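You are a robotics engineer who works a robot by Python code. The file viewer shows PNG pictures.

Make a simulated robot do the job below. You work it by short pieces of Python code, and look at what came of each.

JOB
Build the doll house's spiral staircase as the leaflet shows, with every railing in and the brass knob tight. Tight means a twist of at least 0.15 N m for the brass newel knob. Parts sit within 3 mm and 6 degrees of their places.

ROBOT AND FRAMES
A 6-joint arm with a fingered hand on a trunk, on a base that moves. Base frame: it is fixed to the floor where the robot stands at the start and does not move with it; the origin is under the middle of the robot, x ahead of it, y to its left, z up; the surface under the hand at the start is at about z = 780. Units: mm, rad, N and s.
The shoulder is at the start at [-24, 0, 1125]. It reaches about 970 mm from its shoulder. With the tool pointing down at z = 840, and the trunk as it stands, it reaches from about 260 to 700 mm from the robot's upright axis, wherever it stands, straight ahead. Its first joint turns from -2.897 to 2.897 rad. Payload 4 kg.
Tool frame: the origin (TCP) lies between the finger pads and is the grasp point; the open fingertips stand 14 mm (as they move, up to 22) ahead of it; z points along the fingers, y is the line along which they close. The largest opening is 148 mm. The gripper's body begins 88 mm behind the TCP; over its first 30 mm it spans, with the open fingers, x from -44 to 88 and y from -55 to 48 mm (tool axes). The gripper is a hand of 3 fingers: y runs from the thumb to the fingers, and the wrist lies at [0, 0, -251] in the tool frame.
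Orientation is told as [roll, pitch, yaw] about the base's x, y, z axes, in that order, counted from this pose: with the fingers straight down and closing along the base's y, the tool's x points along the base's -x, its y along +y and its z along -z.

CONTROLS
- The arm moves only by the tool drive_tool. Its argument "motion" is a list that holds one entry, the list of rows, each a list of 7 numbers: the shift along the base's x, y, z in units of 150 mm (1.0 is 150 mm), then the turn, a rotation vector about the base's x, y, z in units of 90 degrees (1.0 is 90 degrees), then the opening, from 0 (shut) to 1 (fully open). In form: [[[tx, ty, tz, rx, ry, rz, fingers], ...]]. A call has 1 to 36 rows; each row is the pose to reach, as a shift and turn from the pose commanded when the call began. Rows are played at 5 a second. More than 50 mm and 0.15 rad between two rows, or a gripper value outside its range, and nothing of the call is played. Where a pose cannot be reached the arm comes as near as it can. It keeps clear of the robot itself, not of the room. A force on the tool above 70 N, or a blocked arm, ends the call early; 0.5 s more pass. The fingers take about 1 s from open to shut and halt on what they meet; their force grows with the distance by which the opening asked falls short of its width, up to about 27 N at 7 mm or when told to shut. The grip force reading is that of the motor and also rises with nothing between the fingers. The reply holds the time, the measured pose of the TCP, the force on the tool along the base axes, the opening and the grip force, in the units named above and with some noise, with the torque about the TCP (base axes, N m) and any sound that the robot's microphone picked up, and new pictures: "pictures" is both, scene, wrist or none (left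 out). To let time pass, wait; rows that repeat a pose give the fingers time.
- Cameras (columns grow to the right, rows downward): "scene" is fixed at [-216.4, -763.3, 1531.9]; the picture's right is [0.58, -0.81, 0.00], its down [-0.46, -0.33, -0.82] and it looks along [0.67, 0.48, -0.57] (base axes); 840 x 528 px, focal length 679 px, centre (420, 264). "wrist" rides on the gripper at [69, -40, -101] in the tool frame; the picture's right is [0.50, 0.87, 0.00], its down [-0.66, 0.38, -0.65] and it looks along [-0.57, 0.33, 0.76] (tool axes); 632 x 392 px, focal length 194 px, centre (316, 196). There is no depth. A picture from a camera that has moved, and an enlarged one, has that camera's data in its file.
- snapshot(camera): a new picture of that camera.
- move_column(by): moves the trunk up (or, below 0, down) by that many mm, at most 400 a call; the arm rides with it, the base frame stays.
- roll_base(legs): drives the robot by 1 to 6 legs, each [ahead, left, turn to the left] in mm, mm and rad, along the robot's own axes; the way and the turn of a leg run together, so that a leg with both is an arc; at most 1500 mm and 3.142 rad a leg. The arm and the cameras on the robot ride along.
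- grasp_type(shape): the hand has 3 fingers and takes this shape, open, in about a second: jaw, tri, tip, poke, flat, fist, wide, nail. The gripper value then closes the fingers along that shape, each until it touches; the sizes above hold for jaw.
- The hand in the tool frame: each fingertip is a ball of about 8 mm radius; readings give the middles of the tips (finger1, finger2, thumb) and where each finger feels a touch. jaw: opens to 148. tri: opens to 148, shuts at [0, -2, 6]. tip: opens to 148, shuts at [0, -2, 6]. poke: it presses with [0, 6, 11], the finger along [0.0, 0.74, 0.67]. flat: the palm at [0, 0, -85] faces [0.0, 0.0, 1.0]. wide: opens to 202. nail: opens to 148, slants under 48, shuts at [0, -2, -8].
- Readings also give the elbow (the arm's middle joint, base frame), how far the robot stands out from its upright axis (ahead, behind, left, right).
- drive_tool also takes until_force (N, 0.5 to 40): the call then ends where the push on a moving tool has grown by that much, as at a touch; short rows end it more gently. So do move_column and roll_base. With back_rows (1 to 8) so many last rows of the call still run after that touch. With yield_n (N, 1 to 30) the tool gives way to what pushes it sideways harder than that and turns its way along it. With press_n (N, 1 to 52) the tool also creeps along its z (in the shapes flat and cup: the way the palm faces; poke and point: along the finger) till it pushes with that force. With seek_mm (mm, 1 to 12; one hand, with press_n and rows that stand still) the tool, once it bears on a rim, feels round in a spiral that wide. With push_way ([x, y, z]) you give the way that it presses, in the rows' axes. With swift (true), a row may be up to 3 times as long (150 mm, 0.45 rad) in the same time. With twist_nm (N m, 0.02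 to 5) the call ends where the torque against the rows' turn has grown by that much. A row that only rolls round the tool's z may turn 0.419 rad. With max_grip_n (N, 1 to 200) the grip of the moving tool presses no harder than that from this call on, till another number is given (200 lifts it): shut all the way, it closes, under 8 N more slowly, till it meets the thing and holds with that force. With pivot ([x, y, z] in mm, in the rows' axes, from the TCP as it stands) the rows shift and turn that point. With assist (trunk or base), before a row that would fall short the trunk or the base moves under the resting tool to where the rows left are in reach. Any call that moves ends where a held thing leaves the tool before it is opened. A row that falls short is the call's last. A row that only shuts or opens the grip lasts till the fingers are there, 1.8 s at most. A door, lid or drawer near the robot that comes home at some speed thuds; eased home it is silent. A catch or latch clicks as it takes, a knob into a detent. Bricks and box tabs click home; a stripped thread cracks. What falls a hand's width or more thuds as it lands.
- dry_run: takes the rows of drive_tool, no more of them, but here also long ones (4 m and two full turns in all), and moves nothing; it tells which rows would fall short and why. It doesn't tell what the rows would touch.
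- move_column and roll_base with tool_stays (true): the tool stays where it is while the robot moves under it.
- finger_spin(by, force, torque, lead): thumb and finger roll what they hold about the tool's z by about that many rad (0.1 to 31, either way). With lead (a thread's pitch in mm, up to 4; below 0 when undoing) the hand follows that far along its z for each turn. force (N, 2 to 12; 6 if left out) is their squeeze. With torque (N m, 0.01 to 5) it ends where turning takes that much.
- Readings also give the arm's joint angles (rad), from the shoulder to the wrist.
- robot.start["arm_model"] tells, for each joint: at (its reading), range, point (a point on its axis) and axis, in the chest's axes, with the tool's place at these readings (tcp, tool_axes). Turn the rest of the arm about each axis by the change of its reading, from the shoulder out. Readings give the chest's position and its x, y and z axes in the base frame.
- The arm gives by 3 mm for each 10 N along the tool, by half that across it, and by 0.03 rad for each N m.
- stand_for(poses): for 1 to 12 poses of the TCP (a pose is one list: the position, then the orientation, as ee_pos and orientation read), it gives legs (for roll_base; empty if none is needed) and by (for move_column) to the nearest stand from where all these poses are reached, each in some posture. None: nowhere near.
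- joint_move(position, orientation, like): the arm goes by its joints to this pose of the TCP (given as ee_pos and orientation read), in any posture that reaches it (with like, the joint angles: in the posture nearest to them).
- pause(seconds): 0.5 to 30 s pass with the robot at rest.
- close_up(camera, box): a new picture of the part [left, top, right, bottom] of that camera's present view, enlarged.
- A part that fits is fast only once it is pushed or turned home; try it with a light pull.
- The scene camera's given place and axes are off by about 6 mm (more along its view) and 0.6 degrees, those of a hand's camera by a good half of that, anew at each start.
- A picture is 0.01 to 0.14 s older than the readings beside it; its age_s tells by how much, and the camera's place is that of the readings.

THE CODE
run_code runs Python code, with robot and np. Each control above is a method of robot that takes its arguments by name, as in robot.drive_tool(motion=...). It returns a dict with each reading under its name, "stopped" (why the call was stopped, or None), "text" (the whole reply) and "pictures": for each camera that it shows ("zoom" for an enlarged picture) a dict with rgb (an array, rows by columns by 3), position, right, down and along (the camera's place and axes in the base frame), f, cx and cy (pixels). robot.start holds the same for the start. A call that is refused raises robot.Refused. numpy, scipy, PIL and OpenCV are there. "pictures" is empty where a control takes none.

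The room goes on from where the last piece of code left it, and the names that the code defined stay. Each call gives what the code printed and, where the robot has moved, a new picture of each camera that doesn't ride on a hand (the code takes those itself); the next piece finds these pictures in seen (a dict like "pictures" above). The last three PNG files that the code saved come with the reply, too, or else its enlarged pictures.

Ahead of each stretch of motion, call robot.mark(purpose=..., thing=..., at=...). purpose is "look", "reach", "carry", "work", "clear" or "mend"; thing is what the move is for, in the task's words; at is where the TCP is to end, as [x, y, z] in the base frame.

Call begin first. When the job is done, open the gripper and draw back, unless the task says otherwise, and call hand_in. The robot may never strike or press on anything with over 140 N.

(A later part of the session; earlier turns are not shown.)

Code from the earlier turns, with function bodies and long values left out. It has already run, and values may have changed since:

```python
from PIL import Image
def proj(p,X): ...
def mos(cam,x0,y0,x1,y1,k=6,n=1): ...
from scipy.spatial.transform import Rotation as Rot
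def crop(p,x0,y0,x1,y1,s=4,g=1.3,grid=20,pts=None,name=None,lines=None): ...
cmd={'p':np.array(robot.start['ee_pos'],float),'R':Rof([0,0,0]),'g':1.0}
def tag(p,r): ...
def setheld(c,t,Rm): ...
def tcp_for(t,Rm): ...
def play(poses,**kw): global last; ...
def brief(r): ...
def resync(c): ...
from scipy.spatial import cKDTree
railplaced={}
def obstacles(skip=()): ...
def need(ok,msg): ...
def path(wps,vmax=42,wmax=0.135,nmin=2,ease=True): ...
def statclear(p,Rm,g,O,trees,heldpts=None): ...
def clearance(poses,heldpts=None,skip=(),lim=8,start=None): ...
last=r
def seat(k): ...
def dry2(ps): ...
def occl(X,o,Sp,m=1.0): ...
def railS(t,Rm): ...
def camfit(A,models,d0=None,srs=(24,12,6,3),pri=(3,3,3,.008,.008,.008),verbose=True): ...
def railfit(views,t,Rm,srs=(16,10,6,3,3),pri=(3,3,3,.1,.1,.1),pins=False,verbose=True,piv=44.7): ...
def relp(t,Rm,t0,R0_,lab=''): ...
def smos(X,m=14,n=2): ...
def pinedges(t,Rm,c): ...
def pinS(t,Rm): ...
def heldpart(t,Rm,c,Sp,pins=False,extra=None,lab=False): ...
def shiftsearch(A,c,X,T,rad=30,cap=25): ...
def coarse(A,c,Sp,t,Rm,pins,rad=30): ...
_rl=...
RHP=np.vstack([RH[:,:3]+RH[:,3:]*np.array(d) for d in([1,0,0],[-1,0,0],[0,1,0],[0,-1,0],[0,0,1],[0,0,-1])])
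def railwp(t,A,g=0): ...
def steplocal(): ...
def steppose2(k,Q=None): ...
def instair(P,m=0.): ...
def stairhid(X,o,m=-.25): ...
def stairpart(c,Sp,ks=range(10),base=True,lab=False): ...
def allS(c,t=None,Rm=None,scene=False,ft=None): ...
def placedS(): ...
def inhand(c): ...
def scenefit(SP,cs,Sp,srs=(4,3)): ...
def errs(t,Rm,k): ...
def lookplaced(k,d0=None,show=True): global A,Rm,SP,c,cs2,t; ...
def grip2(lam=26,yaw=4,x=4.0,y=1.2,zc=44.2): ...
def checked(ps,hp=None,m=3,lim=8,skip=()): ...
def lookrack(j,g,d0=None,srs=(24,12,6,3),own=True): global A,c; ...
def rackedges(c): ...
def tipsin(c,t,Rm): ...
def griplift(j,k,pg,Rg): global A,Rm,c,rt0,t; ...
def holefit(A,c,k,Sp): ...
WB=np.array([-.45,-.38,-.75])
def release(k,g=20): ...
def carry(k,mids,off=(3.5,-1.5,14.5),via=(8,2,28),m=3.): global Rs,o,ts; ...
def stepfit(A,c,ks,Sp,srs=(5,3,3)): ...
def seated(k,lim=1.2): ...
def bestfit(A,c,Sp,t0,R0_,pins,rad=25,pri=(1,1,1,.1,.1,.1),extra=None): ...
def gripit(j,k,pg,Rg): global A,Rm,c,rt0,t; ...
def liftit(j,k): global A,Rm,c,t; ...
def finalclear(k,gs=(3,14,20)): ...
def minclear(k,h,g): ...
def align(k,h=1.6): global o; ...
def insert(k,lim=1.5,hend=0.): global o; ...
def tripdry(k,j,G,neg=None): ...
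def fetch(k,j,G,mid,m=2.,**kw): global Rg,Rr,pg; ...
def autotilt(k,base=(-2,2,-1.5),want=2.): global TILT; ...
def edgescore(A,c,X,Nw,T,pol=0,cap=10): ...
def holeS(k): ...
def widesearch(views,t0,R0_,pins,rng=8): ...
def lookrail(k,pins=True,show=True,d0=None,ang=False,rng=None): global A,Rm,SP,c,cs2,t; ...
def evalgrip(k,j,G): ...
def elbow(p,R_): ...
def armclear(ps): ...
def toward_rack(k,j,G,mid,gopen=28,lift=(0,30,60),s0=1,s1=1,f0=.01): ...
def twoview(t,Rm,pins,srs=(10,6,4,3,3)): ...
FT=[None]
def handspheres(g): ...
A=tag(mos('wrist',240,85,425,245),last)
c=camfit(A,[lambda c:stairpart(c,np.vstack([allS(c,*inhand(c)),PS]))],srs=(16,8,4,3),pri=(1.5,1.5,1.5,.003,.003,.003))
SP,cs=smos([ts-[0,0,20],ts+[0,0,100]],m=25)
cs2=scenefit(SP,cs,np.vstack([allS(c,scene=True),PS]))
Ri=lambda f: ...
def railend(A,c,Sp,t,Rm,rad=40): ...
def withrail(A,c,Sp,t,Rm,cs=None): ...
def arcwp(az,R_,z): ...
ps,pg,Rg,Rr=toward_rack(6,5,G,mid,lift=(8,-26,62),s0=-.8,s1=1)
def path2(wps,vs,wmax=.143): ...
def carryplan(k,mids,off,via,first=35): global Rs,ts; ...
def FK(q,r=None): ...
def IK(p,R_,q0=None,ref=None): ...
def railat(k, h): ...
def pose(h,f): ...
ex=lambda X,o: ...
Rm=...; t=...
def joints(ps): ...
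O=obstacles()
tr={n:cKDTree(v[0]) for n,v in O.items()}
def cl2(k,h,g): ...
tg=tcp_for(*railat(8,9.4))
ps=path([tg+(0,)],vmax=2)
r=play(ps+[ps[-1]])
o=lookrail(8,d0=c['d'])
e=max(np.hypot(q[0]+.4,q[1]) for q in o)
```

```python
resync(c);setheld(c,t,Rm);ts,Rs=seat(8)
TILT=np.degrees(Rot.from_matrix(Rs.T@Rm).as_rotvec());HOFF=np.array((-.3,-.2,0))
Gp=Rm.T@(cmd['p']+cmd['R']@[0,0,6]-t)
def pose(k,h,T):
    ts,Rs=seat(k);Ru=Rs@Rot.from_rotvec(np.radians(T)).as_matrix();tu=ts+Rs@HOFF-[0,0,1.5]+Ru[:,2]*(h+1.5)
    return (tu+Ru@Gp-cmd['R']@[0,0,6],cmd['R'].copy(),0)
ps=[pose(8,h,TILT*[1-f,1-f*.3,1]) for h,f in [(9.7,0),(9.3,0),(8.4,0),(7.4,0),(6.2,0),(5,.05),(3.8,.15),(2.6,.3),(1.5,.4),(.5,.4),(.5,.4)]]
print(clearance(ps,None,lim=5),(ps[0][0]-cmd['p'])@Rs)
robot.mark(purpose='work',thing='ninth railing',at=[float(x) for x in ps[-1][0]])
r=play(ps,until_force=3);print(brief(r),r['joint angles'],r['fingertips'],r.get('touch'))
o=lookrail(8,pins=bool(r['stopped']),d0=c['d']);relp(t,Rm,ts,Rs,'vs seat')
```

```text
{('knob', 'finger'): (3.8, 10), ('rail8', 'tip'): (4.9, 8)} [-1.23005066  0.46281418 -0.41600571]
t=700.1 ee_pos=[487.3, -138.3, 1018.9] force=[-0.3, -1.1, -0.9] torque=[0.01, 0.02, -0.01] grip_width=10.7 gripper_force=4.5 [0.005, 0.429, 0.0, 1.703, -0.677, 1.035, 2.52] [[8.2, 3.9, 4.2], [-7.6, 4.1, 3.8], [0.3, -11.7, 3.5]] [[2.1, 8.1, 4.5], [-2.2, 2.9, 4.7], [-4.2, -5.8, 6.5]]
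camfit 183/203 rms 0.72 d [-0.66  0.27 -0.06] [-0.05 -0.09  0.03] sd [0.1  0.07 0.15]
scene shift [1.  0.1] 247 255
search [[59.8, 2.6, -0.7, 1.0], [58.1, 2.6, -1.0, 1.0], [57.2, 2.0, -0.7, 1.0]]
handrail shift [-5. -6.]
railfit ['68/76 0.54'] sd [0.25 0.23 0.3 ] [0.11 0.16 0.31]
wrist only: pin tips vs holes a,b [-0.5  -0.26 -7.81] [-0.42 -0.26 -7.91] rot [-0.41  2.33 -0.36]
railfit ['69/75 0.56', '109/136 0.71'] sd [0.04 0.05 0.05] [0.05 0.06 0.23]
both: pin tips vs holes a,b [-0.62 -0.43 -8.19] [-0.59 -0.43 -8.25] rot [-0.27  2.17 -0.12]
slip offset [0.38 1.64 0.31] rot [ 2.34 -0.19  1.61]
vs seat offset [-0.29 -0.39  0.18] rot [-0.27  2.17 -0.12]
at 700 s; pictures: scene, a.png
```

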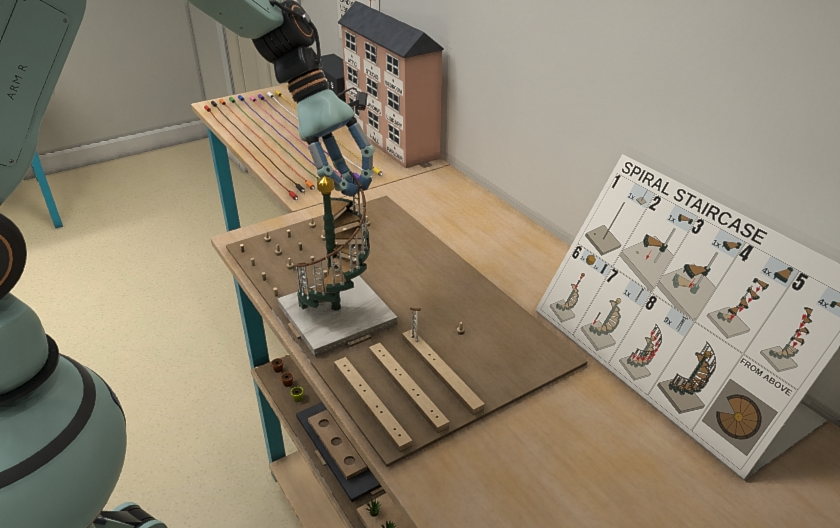

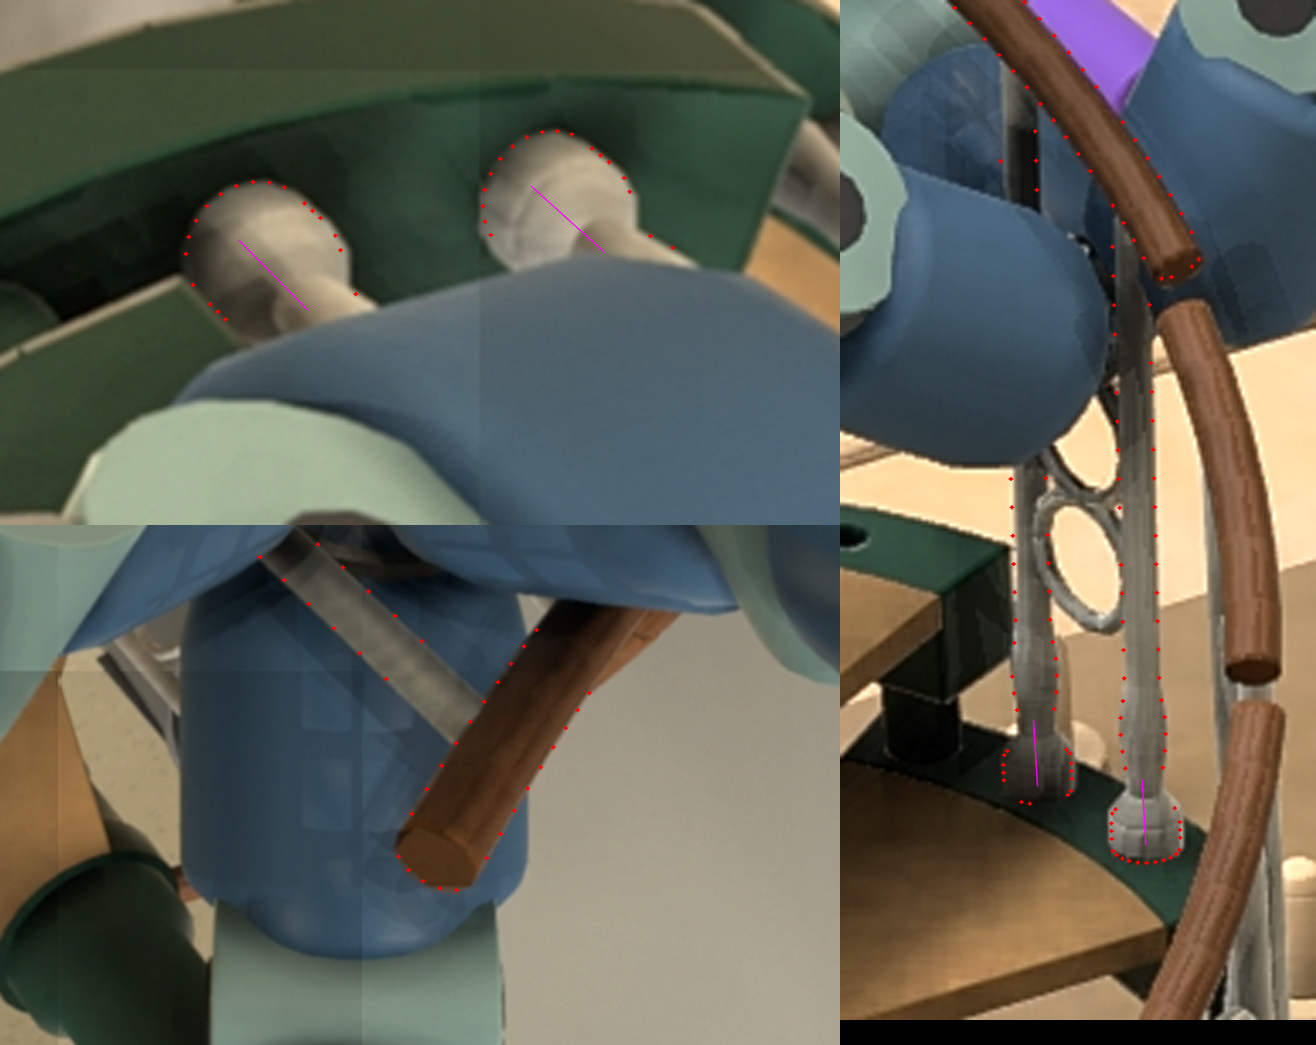

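```python
FT[0]=None;resync(c);O=obstacles();tr={n:cKDTree(v[0]) for n,v in O.items()};Rs=seat(8)[1]
O['me']=(_rl@Rm.T+t,2.2);tr['me']=cKDTree(O['me'][0])
for d,g in [((0,0,0),8),((0,0,0),14),((0,0,0),16),((0,0,0),18),((0,0,0),20),((1,1,0),18),((1,2,2),20),((1,5,10),20),((1,5,10),23),((1,10,20),23),((1,17,33),25)]:
    print(d,g,{n:round(v,1) for n,v in statclear(cmd['p']+Rs@d,cmd['R'],g/148,O,tr).items() if v<8})
tipsin(c,t,Rm)
K=mos('scene',300,150,390,230);Image.fromarray(K['rgb']).resize((1080,960)).save('a.png')
```

```text
(0, 0, 0) 8 {('rail8', 'tip'): 4.1, ('knob', 'finger'): 1.0, ('me', 'tip'): -2.6}
(0, 0, 0) 14 {('rail8', 'tip'): 4.6, ('knob', 'finger'): -0.5, ('me', 'tip'): -0.2}
(0, 0, 0) 16 {('rail8', 'tip'): 4.9, ('knob', 'finger'): -0.9, ('me', 'tip'): 0.6}
(0, 0, 0) 18 {('rail8', 'tip'): 5.3, ('knob', 'finger'): -1.4, ('me', 'tip'): 1.1}
(0, 0, 0) 20 {('rail8', 'tip'): 5.7, ('knob', 'finger'): -1.8, ('knob', 'tip'): 7.6, ('me', 'tip'): 1.7}
(1, 1, 0) 18 {('rail8', 'tip'): 6.5, ('knob', 'finger'): 0.0, ('me', 'tip'): 2.1}
(1, 2, 2) 20 {('rail8', 'tip'): 7.6, ('knob', 'finger'): 0.7, ('me', 'tip'): 2.2}
(1, 5, 10) 20 {('knob', 'finger'): 4.0, ('me', 'tip'): 2.4}
(1, 5, 10) 23 {('knob', 'finger'): 3.2, ('knob', 'tip'): 7.0, ('me', 'tip'): 3.7}
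(1, 10, 20) 23 {('me', 'tip'): 6.8}
(1, 17, 33) 25 {}
tips in railing frame [[7.4, -3.6, 50.1], [-7.0, 1.4, 46.0], [6.7, 11.5, 41.2]]
at 700 s; pictures: a.png
```

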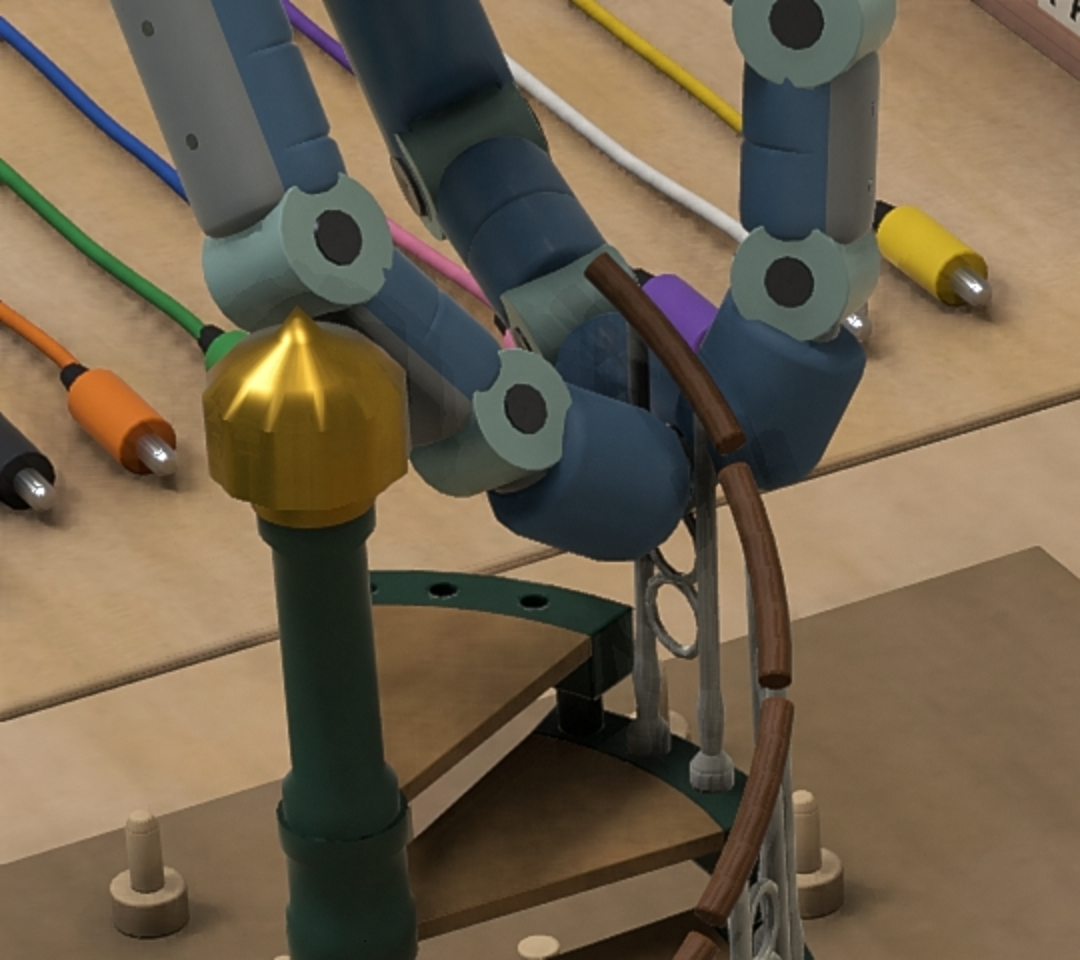

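```python
def lookplaced2(k,t0=None,R0=None):
    global A,c,SP,cs2,t,Rm
    ts,Rs=seat(k);A=tag(mos('wrist',215,85,400,245),last);PS=np.vstack([np.zeros((0,4))]+[railS(*v) for i,v in railplaced.items() if i!=k])
    c=camfit(A,[lambda c:stairpart(c,np.vstack([allS(c,ts,Rs),PS]))],d0=c['d'],srs=(16,8,4,3),pri=(1.5,1.5,1.5,.003,.003,.003))
    Sp=allS(c);ex=lambda X,o:stairhid(X,o)|(occl(X,o,PS,.3) if len(PS) else False)
    SP,cs=smos([ts-[0,0,20],ts+[0,0,90]],m=25);SS=np.vstack([allS(c,scene=True),PS]);cs2=scenefit(SP,cs,np.vstack([allS(c,ts,Rs,scene=True),PS]))
    t,Rm=railfit([(A,c,Sp,ex),(SP,cs2,SS,ex)],ts+Rs@[-.35,0,0],Rs,srs=(10,8,6,4,3,3),pins=False,pri=(.5,.5,1,.1,.1,.1),piv=0);relp(t,Rm,ts,Rs,'vs seat')
    u=proj(c,ts).astype(int);us=proj(cs2,t+Rm@[0,0,30]).astype(int)
    i1=crop(A,u[0]-110,u[1]-70,u[0]+400,u[1]+440,s=1.6,g=1.6,grid=0,pts=proj(c,railfit.pts[0]))
    i2=crop(SP,max(0,us[0]-70),max(0,us[1]-140),us[0]+70,us[1]+160,s=2.7,g=1.5,grid=0,pts=proj(cs2,railfit.pts[1]) if len(railfit.pts)>1 else None)
    hh=max(i1.shape[0],i2.shape[0]);Image.fromarray(np.hstack([np.pad(i,((0,hh-i.shape[0]),(0,0),(0,0))) for i in(i1,i2)])).save('a.png')
p0=cmd['p'].copy();R0_=cmd['R'].copy()
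robot.mark(purpose='clear',thing='ninth railing',at=[float(x) for x in p0+Rs@[0,30,60]])
r=play([(p0+Rs@d,R0_,g/148) for d,g in (((0,0,0),7),((.3,.3,0),13),((1,1,.5),18),((1,1,.5),18))]);print(brief(r),r['fingertips'],r.get('touch'))
lookplaced2(8);tipsin(c,t,Rm);railplaced[8]=seat(8);seated(8)
```

```text
t=701.4 ee_pos=[487.9, -137.5, 1019.4] force=[0.0, 0.0, 1.0] torque=[0.01, -0.03, 0.0] grip_width=17.6 gripper_force=0.1 [[13.8, 6.6, 4.9], [-13.7, 7.5, 6.0], [-0.3, -15.9, 5.9]] None
camfit 174/199 rms 0.66 d [-0.28  0.21 -0.68] [-0.09 -0.1   0.02] sd [0.11 0.07 0.14]
scene shift [ 1.11 -0.35] 243 256
railfit ['80/93 0.76', '105/132 0.66'] sd [0.07 0.08 0.05] [0.09 0.07 0.22]
vs seat offset [-0.14 -0.2  -0.02] rot [-0.53  0.11 -1.85]
tips in railing frame [[14.2, -7.0, 52.0], [-11.5, -0.3, 44.5], [9.7, 14.5, 37.0]]
at 701 s; pictures: scene, a.png
```

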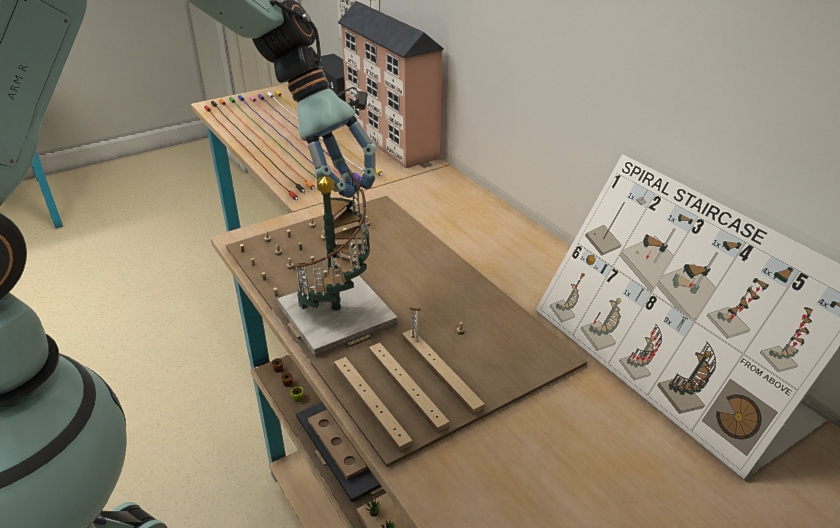

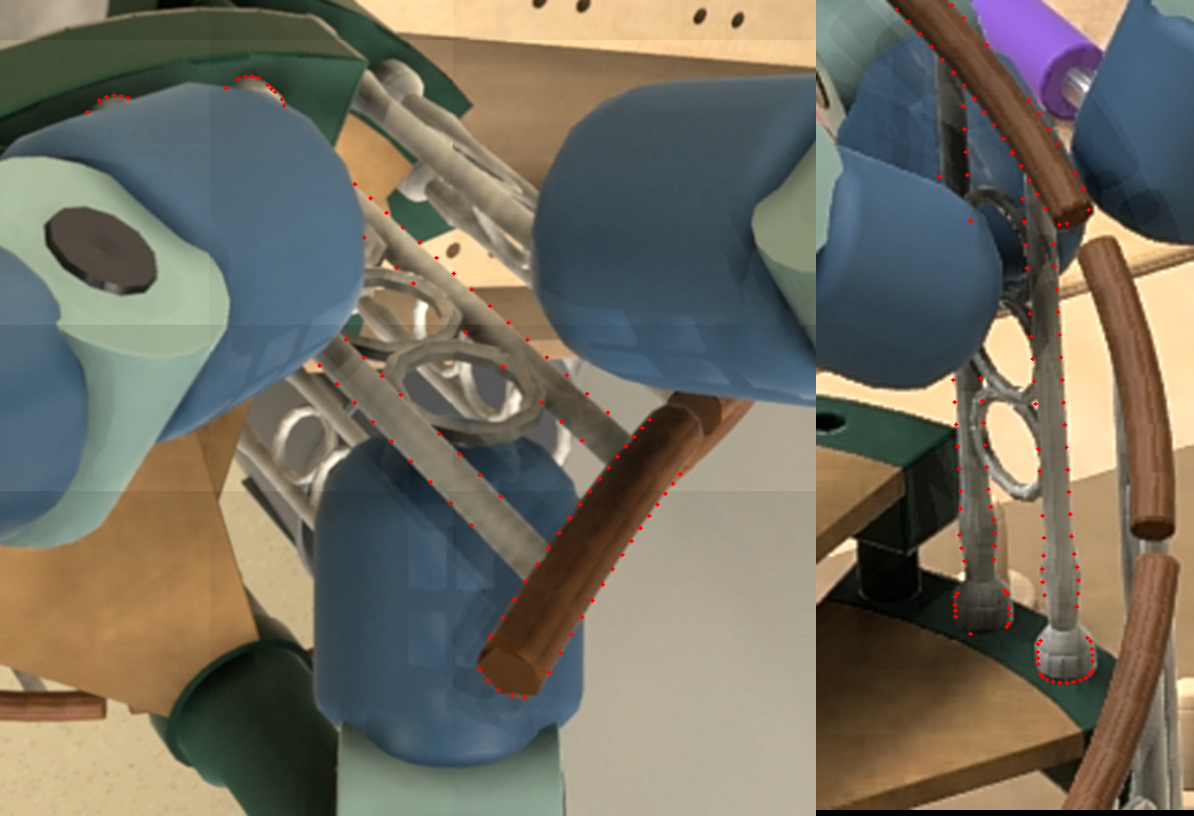

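```python
resync(c);O=obstacles();tr={n:cKDTree(v[0]) for n,v in O.items()};Rs=seat(8)[1]
for d,g in [((0,0,0),18),((0,1,2),19),((0,2.5,5),20.5),((0,5,10),23),((0.5,5,10),23),((0,10,20),24),((0,17,33),25)]:
    print(d,g,{n:round(v,1) for n,v in statclear(cmd['p']+Rs@d,cmd['R'],g/148,O,tr).items() if v<8})
for GG in (grip2(33,0.5,3.3,.3,44.2),grip2(33,5,3.3,.3,44.2)): evalgrip(9,8,GG)
G=grip2(33,0.5,3.3,.3,44.2)
for mid in ([([505,-205,1078],.25),([480,-285,1020],.65)],[([500,-200,1082],.22),([478,-275,1030],.6)]):
    ps,pg_,Rg_,Rr_=toward_rack(8,8,G,mid,f0=.03,lift=(0,26,56))
    Q=joints(ps);print(len(ps),clearance(ps,None,lim=10),armclear(ps),'min j5',Q[:,5].min().round(2),'max step',np.abs(np.diff(Q,axis=0)).max(0).round(2),Q[-1].round(2))
```

```text
(0, 0, 0) 18 {('rail8', 'tip'): 6.4, ('rail9', 'tip'): 3.5, ('knob', 'finger'): -0.1}
(0, 1, 2) 19 {('rail8', 'tip'): 7.2, ('rail9', 'tip'): 3.6, ('knob', 'finger'): 0.7}
(0, 2.5, 5) 20.5 {('rail9', 'tip'): 3.9, ('knob', 'finger'): 2.0, ('knob', 'tip'): 7.8}
(0, 5, 10) 23 {('rail9', 'tip'): 5.1, ('knob', 'finger'): 3.8, ('knob', 'tip'): 7.3}
(0.5, 5, 10) 23 {('rail9', 'tip'): 4.6, ('knob', 'finger'): 4.1, ('knob', 'tip'): 7.7}
(0, 10, 20) 24 {('rail9', 'tip'): 5.1}
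(0, 17, 33) 25 {('rail9', 'tip'): 7.2}
    seat {('rail9', 'tip'): [2.6, 3.4], ('knob', 'finger'): [5.6]}
    rack {}
    seat {('rail9', 'tip'): [3.3, 4.6], ('knob', 'finger'): [7.0, 3.2], ('knob', 'tip'): [6.4]}
    rack {}
dx 0.19
28 {('rail8', 'tip'): (8.7, 0), ('rail9', 'tip'): (4.1, 0), ('knob', 'finger'): (1.8, 0), ('knob', 'tip'): (7.8, 1), ('rtray8', 'tip'): (4.9, 27)} (np.float64(157.3), 27) min j5 0.31 max step [0.08 0.07 0.   0.07 0.39 0.13 0.54] [ 0.78  0.89  0.    1.44  0.7   1.1  -1.91]
dx 0.19
28 {('rail8', 'tip'): (8.7, 0), ('rail9', 'tip'): (4.1, 0), ('knob', 'finger'): (1.8, 0), ('knob', 'tip'): (7.8, 1), ('rtray8', 'tip'): (4.9, 27)} (np.float64(157.3), 27) min j5 0.3 max step [0.09 0.07 0.   0.08 0.4  0.14 0.55] [ 0.78  0.89  0.    1.44  0.7   1.1  -1.91]
at 701 s; pictures: none, as the robot has not moved
```

```python
fetch(9,8,G,mid=[([505,-205,1078],.25),([480,-285,1020],.65)],f0=.03,lift=(0,26,56),m=1)
gripit(8,9,pg,Rg);liftit(8,9);finalclear(9)
```

```text
dx 0.19
28 rows {('rail9', 'tip'): (4.1, 0), ('knob', 'finger'): (1.8, 0), ('knob', 'tip'): (7.8, 1), ('rtray8', 'tip'): (4.9, 27)}
t=707.5 ee_pos=[440.4, -285.7, 854.4] force=[0.8, 0.3, -0.9] mean force=[0.12, -0.22, -0.47] torque=[-0.06, -0.02, 0.0] grip_width=28.7 gripper_force=0.0
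camfit 87/99 rms 0.61 d [-0.44  0.02  0.91] [-0.37 -0.38 -0.11] sd [0.38 0.08 0.27]
rel. to grip pose [ 0.87 -1.25  2.58] [-0.21  0.35 -0.03]
t=709.7 ee_pos=[441.5, -288.6, 851.7] force=[0.6, 0.1, 1.0] mean force=[0.1, 0.04, -0.02] torque=[0.0, 0.0, -0.01] grip_width=4.0 gripper_force=3.8 [[5.8, 2.6, 4.8], [-8.9, 5.4, 6.0], [-0.1, -9.7, 4.9]] [[2.3, 3.2, 4.9], [-2.4, 1.5, 5.9], [-1.9, -4.7, 5.8]]
camfit 22/22 rms 0.18 d [-0.98  0.6  -0.07] [-0.05  0.05  0.09] sd [0.57 0.35 0.64]
rel. to grip pose [-0.52  0.7  -1.11] [ 0.1  -0.37  0.03]
coarse [9. 3.] [11.  6.]
railfit ['60/69 0.67'] sd [0.38 0.27 0.37] [0.12 0.24 0.41]
in rack offset [ 0.13 -0.47  1.42] rot [-0.21 -0.14 -1.58]
tips in railing frame [[6.6, -2.1, 45.5], [-7.6, 0.8, 41.7], [7.2, 9.3, 38.0]]
t=711.5 ee_pos=[441.2, -288.8, 876.2] force=[0.3, 0.3, 0.5] torque=[0.02, 0.02, 0.02] grip_width=3.9 gripper_force=4.4 [[5.8, 2.6, 4.8], [-8.9, 5.4, 6.0], [-0.1, -9.7, 4.9]] [[0.3, 3.1, 4.9], [-2.9, 2.3, 6.4], [-2.1, -4.2, 5.7]]
camfit 60/60 rms 0.22 d [-0.67  0.43  0.52] [-0.05  0.03  0.09] sd [0.54 0.48 0.22]
coarse [ 9. -9.] [-8.  4.]
railfit ['87/102 0.65'] sd [0.28 0.19 0.27] [0.09 0.16 0.32]
slip offset [ 1.17 -1.23  0.09] rot [-1.72 -1.16 -0.1 ]
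 offset [ 1.11 -1.4  26.61] rot [-1.95 -1.26 -1.68]
tips in railing frame [[6.3, -2.3, 45.2], [-8.0, 0.8, 41.9], [6.8, 9.4, 38.1]]
3 {('rail9', 'tip'): 3.6}
14 {('rail9', 'tip'): 3.1}
20 {('rail9', 'tip'): 3.7, ('knob', 'finger'): 3.5}
hand in railing frame: tips centre [ 2.41  1.39 41.6 ] axis [-0.007  0.514  0.858]
at 712 s; pictures: scene, b.png, a.png
```

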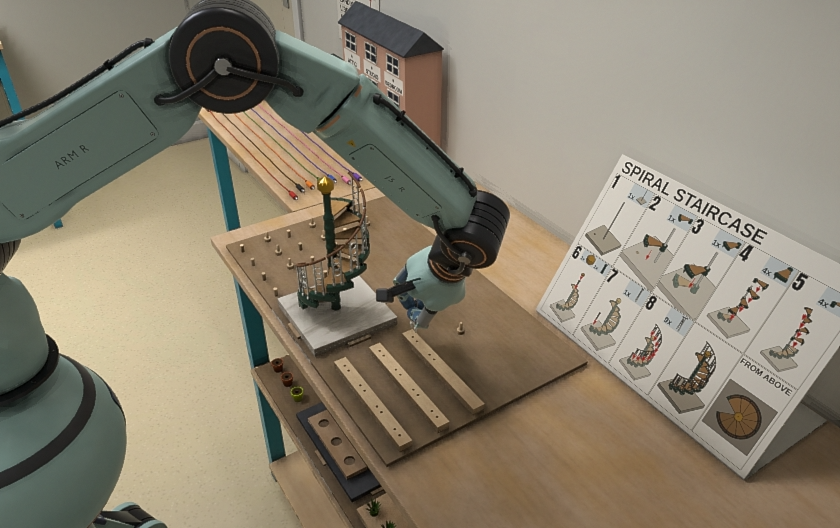

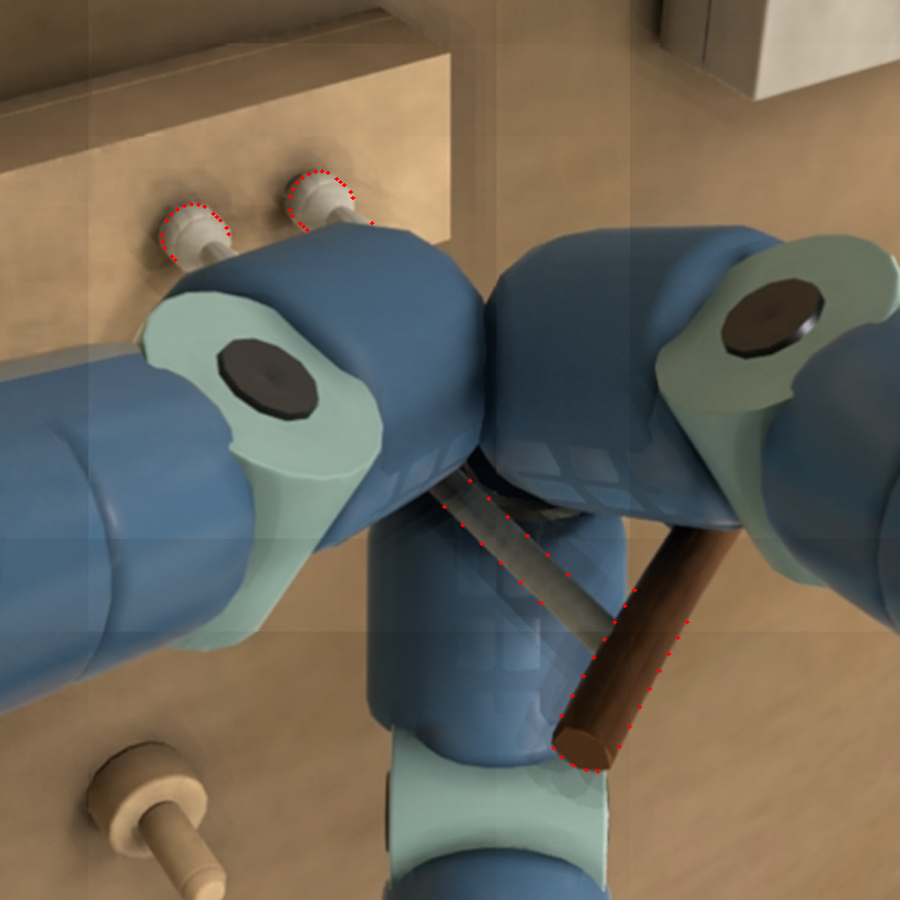

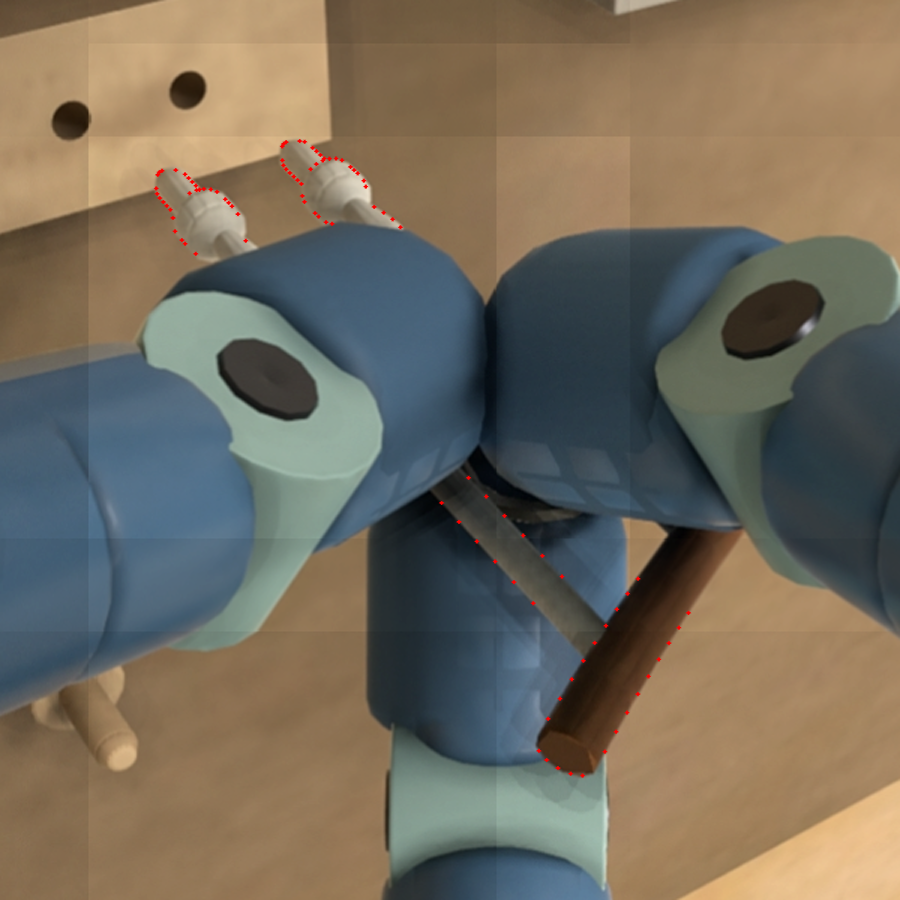

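```python
FT[0]=last['fingertips'];setheld(c,t+Rm@WB,Rm)
for mids in ([([462,-286,925],.22,5),([503,-250,975],.52,14),([528,-175,1015],.84,5)],[([466,-283,925],.22,5),([508,-240,978],.55,12),([528,-165,1018],.86,4)]):
    ps=carryplan(9,mids,off=(7,1,18),via=(14,0,18))
    Q=joints(ps);print(len(ps),clearance(ps,RHP,lim=14),armclear(ps),'min j5',Q[:,5].min().round(2),'max step',np.abs(np.diff(Q,axis=0)).max(0).round(2),Q[-1].round(2))
```

```text
21 {('rail9', 'tip'): (9.4, 20), ('rail9', 'held'): (10.9, 20), ('step10', 'held'): (10.4, 20)} (np.float64(164.9), 12) min j5 0.57 max step [0.11 0.08 0.   0.07 0.16 0.09 0.32] [-0.03  0.25  0.    1.89 -0.73  0.82  2.21]
21 {('rail9', 'tip'): (9.4, 20), ('rail9', 'held'): (10.9, 20), ('step10', 'held'): (10.4, 20)} (np.float64(161.6), 11) min j5 0.54 max step [0.1  0.08 0.   0.07 0.17 0.09 0.33] [-0.03  0.25  0.    1.89 -0.73  0.82  2.21]
at 712 s; pictures: none, as the robot has not moved
```

```python
ps=carryplan(9,[([462,-286,925],.22,5),([503,-250,975],.52,14),([528,-175,1015],.84,5)],off=(4,1,16),via=(15,0,20))
checked(ps,RHP,m=4)
r=play(ps+[ps[-1]]*2);print(brief(r),r['fingertips'],r.get('touch'),r['joint angles']);need(not r['stopped'],'stopped')
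FT[0]=last['fingertips']
o=lookrail(9,ang=True,rng=8)
```

```text
22 rows {}
t=716.4 ee_pos=[485.1, -104.7, 1050.1] force=[0.1, 0.6, 0.3] mean force=[0.02, 0.23, 0.04] torque=[0.01, 0.04, 0.02] grip_width=3.0 gripper_force=3.4 [[5.8, 2.6, 4.8], [-7.5, 5.8, 6.2], [-0.1, -9.7, 4.9]] [[1.8, 3.0, 4.8], [-3.8, 2.9, 6.4], [-1.8, -4.0, 6.5]] [-0.033, 0.243, 0.0, 1.901, -0.735, 0.808, 2.21]
camfit 236/283 rms 0.67 d [-0.42  0.52 -1.49] [-0.7   0.32 -0.15] sd [0.08 0.13 0.18]
stepfit 245 282 d [-0.5   0.64 -1.59] angles {10: np.float64(384.32)} change [0.26]
scene shift [ 1.23 -0.3 ] 171 171
search [[71.8, -1.1, -0.4, 1.0], [68.9, -1.4, -0.1, 1.0], [65.4, -1.4, -0.4, 1.0]]
handrail shift [ -1. -13.]
railfit ['83/102 0.65'] sd [0.3  0.2  0.31] [0.09 0.17 0.32]
wrist only: pin tips vs holes a,b [ 4.11 -0.86  6.51] [ 4.22 -0.86  6.13] rot [-1.7   1.32 -0.5 ]
holes vs model [-0.17 -0.01  0.12] 57
railfit ['79/102 0.70', '147/170 0.68'] sd [0.05 0.04 0.04] [0.05 0.06 0.27]
both: pin tips vs holes a,b [ 3.95 -1.13  6.24] [ 4.04 -1.14  5.86] rot [-1.72  1.2  -0.44]
slip offset [-0.08 -1.4   0.47] rot [-1.26  0.71 -0.29]
at 716 s; pictures: scene, a.png
```

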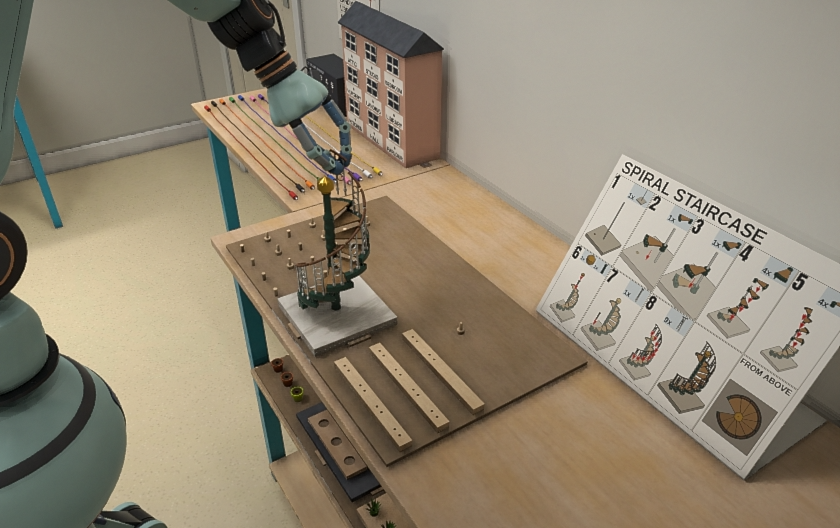

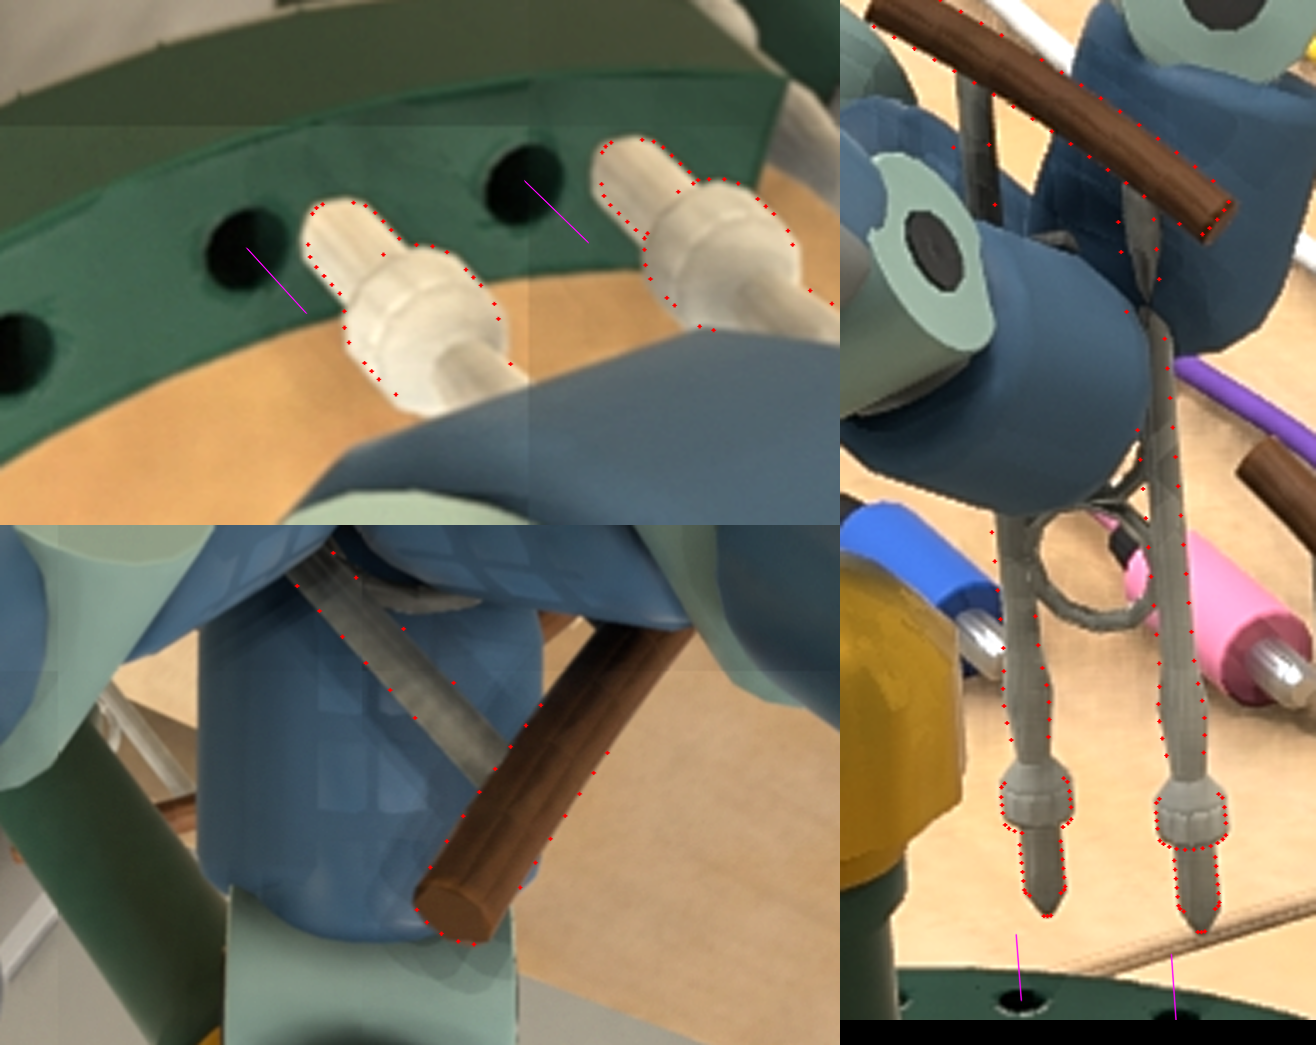

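```python
resync(c);setheld(c,t,Rm);O=obstacles();tr={n:cKDTree(v[0]) for n,v in O.items()};HOFF=np.array((-.2,0,0))
TILT=np.array((-1.7,1.5,-.5));print([cl2(9,h,g) for h,g in((10,6),(5,6),(1,6),(1,14),(1,20))])
align(9,h=1.3)
```

```text
[{}, {}, {}, {'rail9': 5.1}, {'rail9': 5.5}]
4 {('step10', 'held'): (3.9, 3)}
t=717.5 ee_pos=[480.6, -104.7, 1046.4] force=[0.0, -0.1, 0.0] torque=[0.01, 0.0, 0.02] grip_width=3.0 gripper_force=4.0
camfit 237/282 rms 0.66 d [ 0.19  0.38 -1.44] [-0.65  0.25 -0.06] sd [0.07 0.13 0.17]
scene shift [ 1.23 -0.33] 169 170
search [[76.9, -0.3, 0.7, -1.0], [74.1, 0.7, -0.7, 1.0], [73.3, 0.3, -0.3, 1.0]]
handrail shift [5. 8.]
railfit ['88/101 0.69'] sd [0.29 0.2  0.29] [0.09 0.16 0.33]
wrist only: pin tips vs holes a,b [-0.   -0.17  2.1 ] [ 0.1  -0.18  1.75] rot [-1.57  0.86 -0.48]
holes vs model [-0.24 -0.    0.12] 49
railfit ['88/102 0.72', '107/119 0.69'] sd [0.08 0.04 0.06] [0.04 0.08 0.29]
both: pin tips vs holes a,b [-0.23 -0.41  1.66] [-0.17 -0.41  1.33] rot [-1.47  0.65 -0.3 ]
slip offset [-0.63 -0.44 -1.04] rot [ 0.27 -0.55  0.09]
at 718 s; pictures: scene, a.png
```

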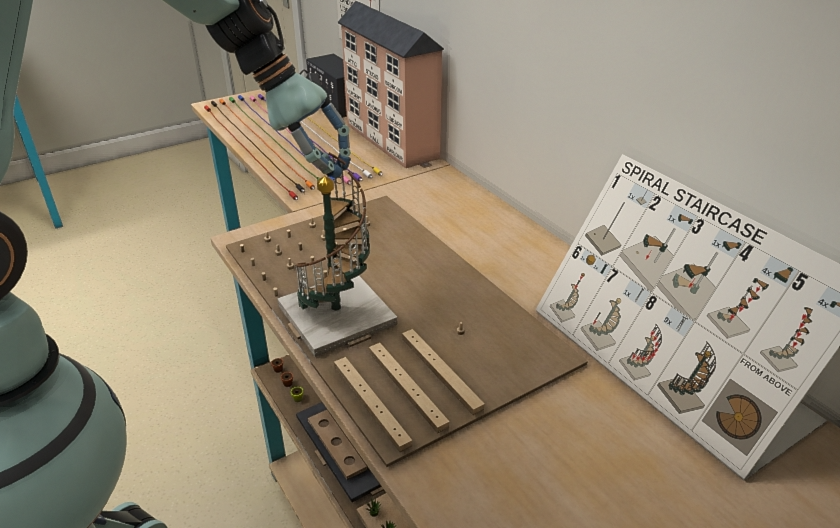

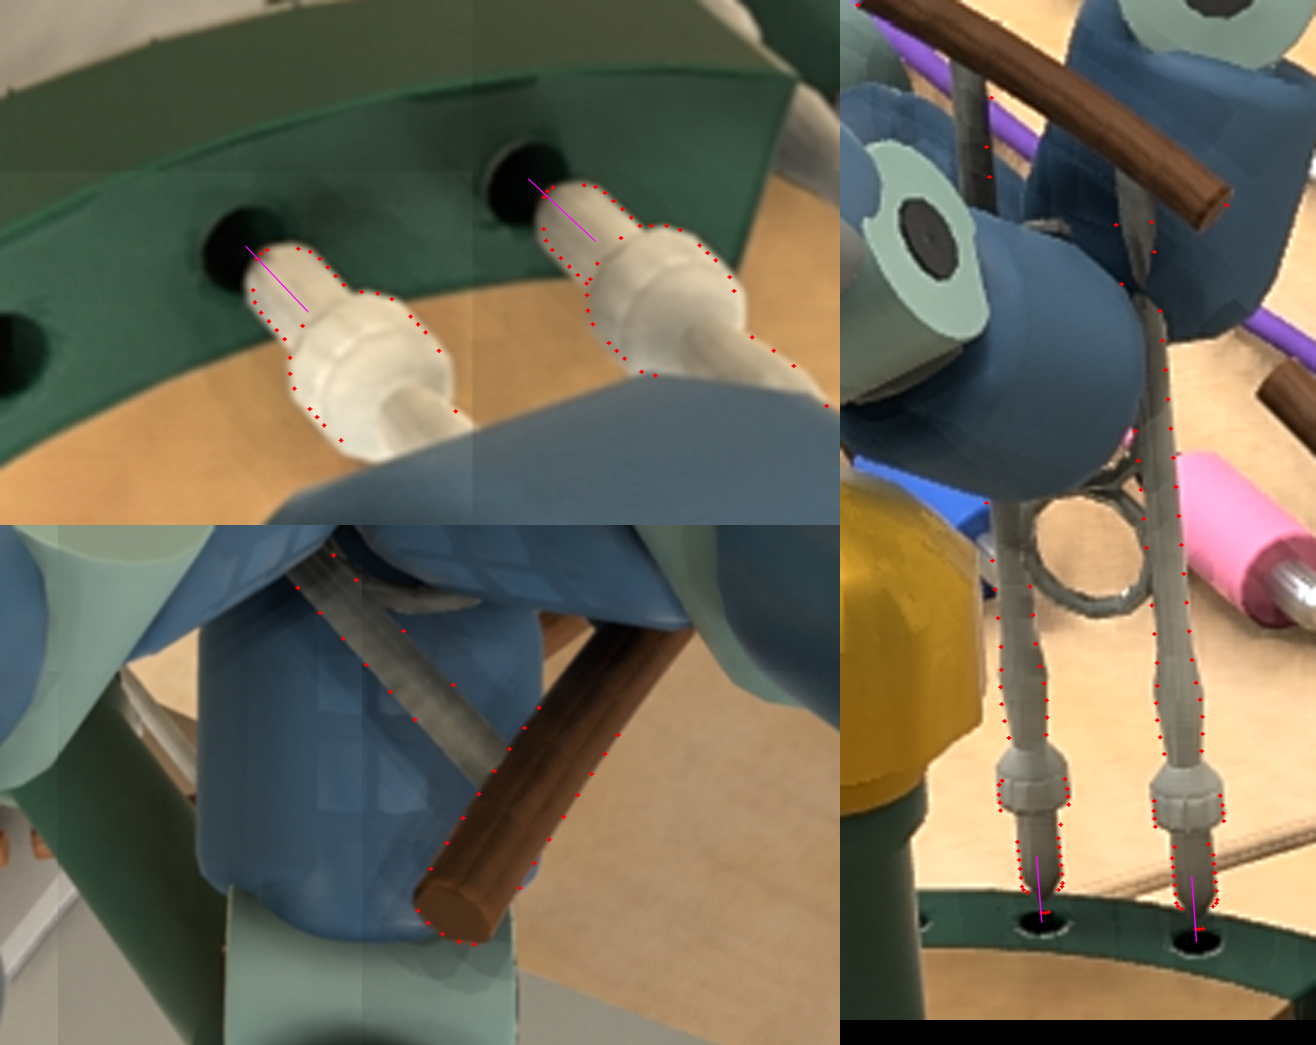

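```python
ts,Rs=seat(9);t=t+Rs@[.25,.3,.8];o=errs(t,Rm,9)
TILT=np.degrees(Rot.from_matrix(Rs.T@Rm).as_rotvec())
insert(9,lim=1.2,hend=.3)
```

```text
pin tips vs holes a,b [ 0.02 -0.11  2.46] [ 0.08 -0.11  2.13] rot [-1.47  0.65 -0.3 ]
{}
t=719.5 ee_pos=[481.0, -105.0, 1036.1] force=[-0.1, -0.4, -0.2] torque=[0.01, 0.0, -0.02] grip_width=3.0 gripper_force=4.5 [[5.8, 2.6, 4.8], [-7.5, 5.8, 6.2], [-0.1, -9.7, 4.9]] [[1.7, 3.3, 5.3], [-3.1, 3.2, 6.2], [-0.6, -1.9, 5.8]]
camfit 193/242 rms 0.75 d [-0.34  0.65 -0.64] [-0.54  0.13  0.41] sd [0.07 0.14 0.17]
scene shift [1.62 0.2 ] 121 125
search [[64.9, 0.0, -0.3, 0.0], [62.4, 0.0, 0.0, 0.0], [61.1, 0.3, -0.3, 1.0]]
handrail shift [-2. -7.]
railfit ['68/79 0.69'] sd [0.31 0.2  0.31] [0.09 0.2  0.37]
wrist only: pin tips vs holes a,b [ 0.03  0.02 -6.95] [-0.05  0.01 -7.29] rot [-1.49  1.26  0.34]
railfit ['63/74 0.58', '110/130 0.78'] sd [0.05 0.04 0.05] [0.05 0.07 0.31]
both: pin tips vs holes a,b [-0.02 -0.2  -7.06] [-0.05 -0.2  -7.42] rot [-1.57  1.13  0.13]
slip offset [-0.01 -0.23 -0.01] rot [-0.3   0.58 -0.  ]
vs seat offset [0.13 0.03 1.15] rot [-1.57  1.13  0.13]
at 720 s; pictures: scene, a.png
```

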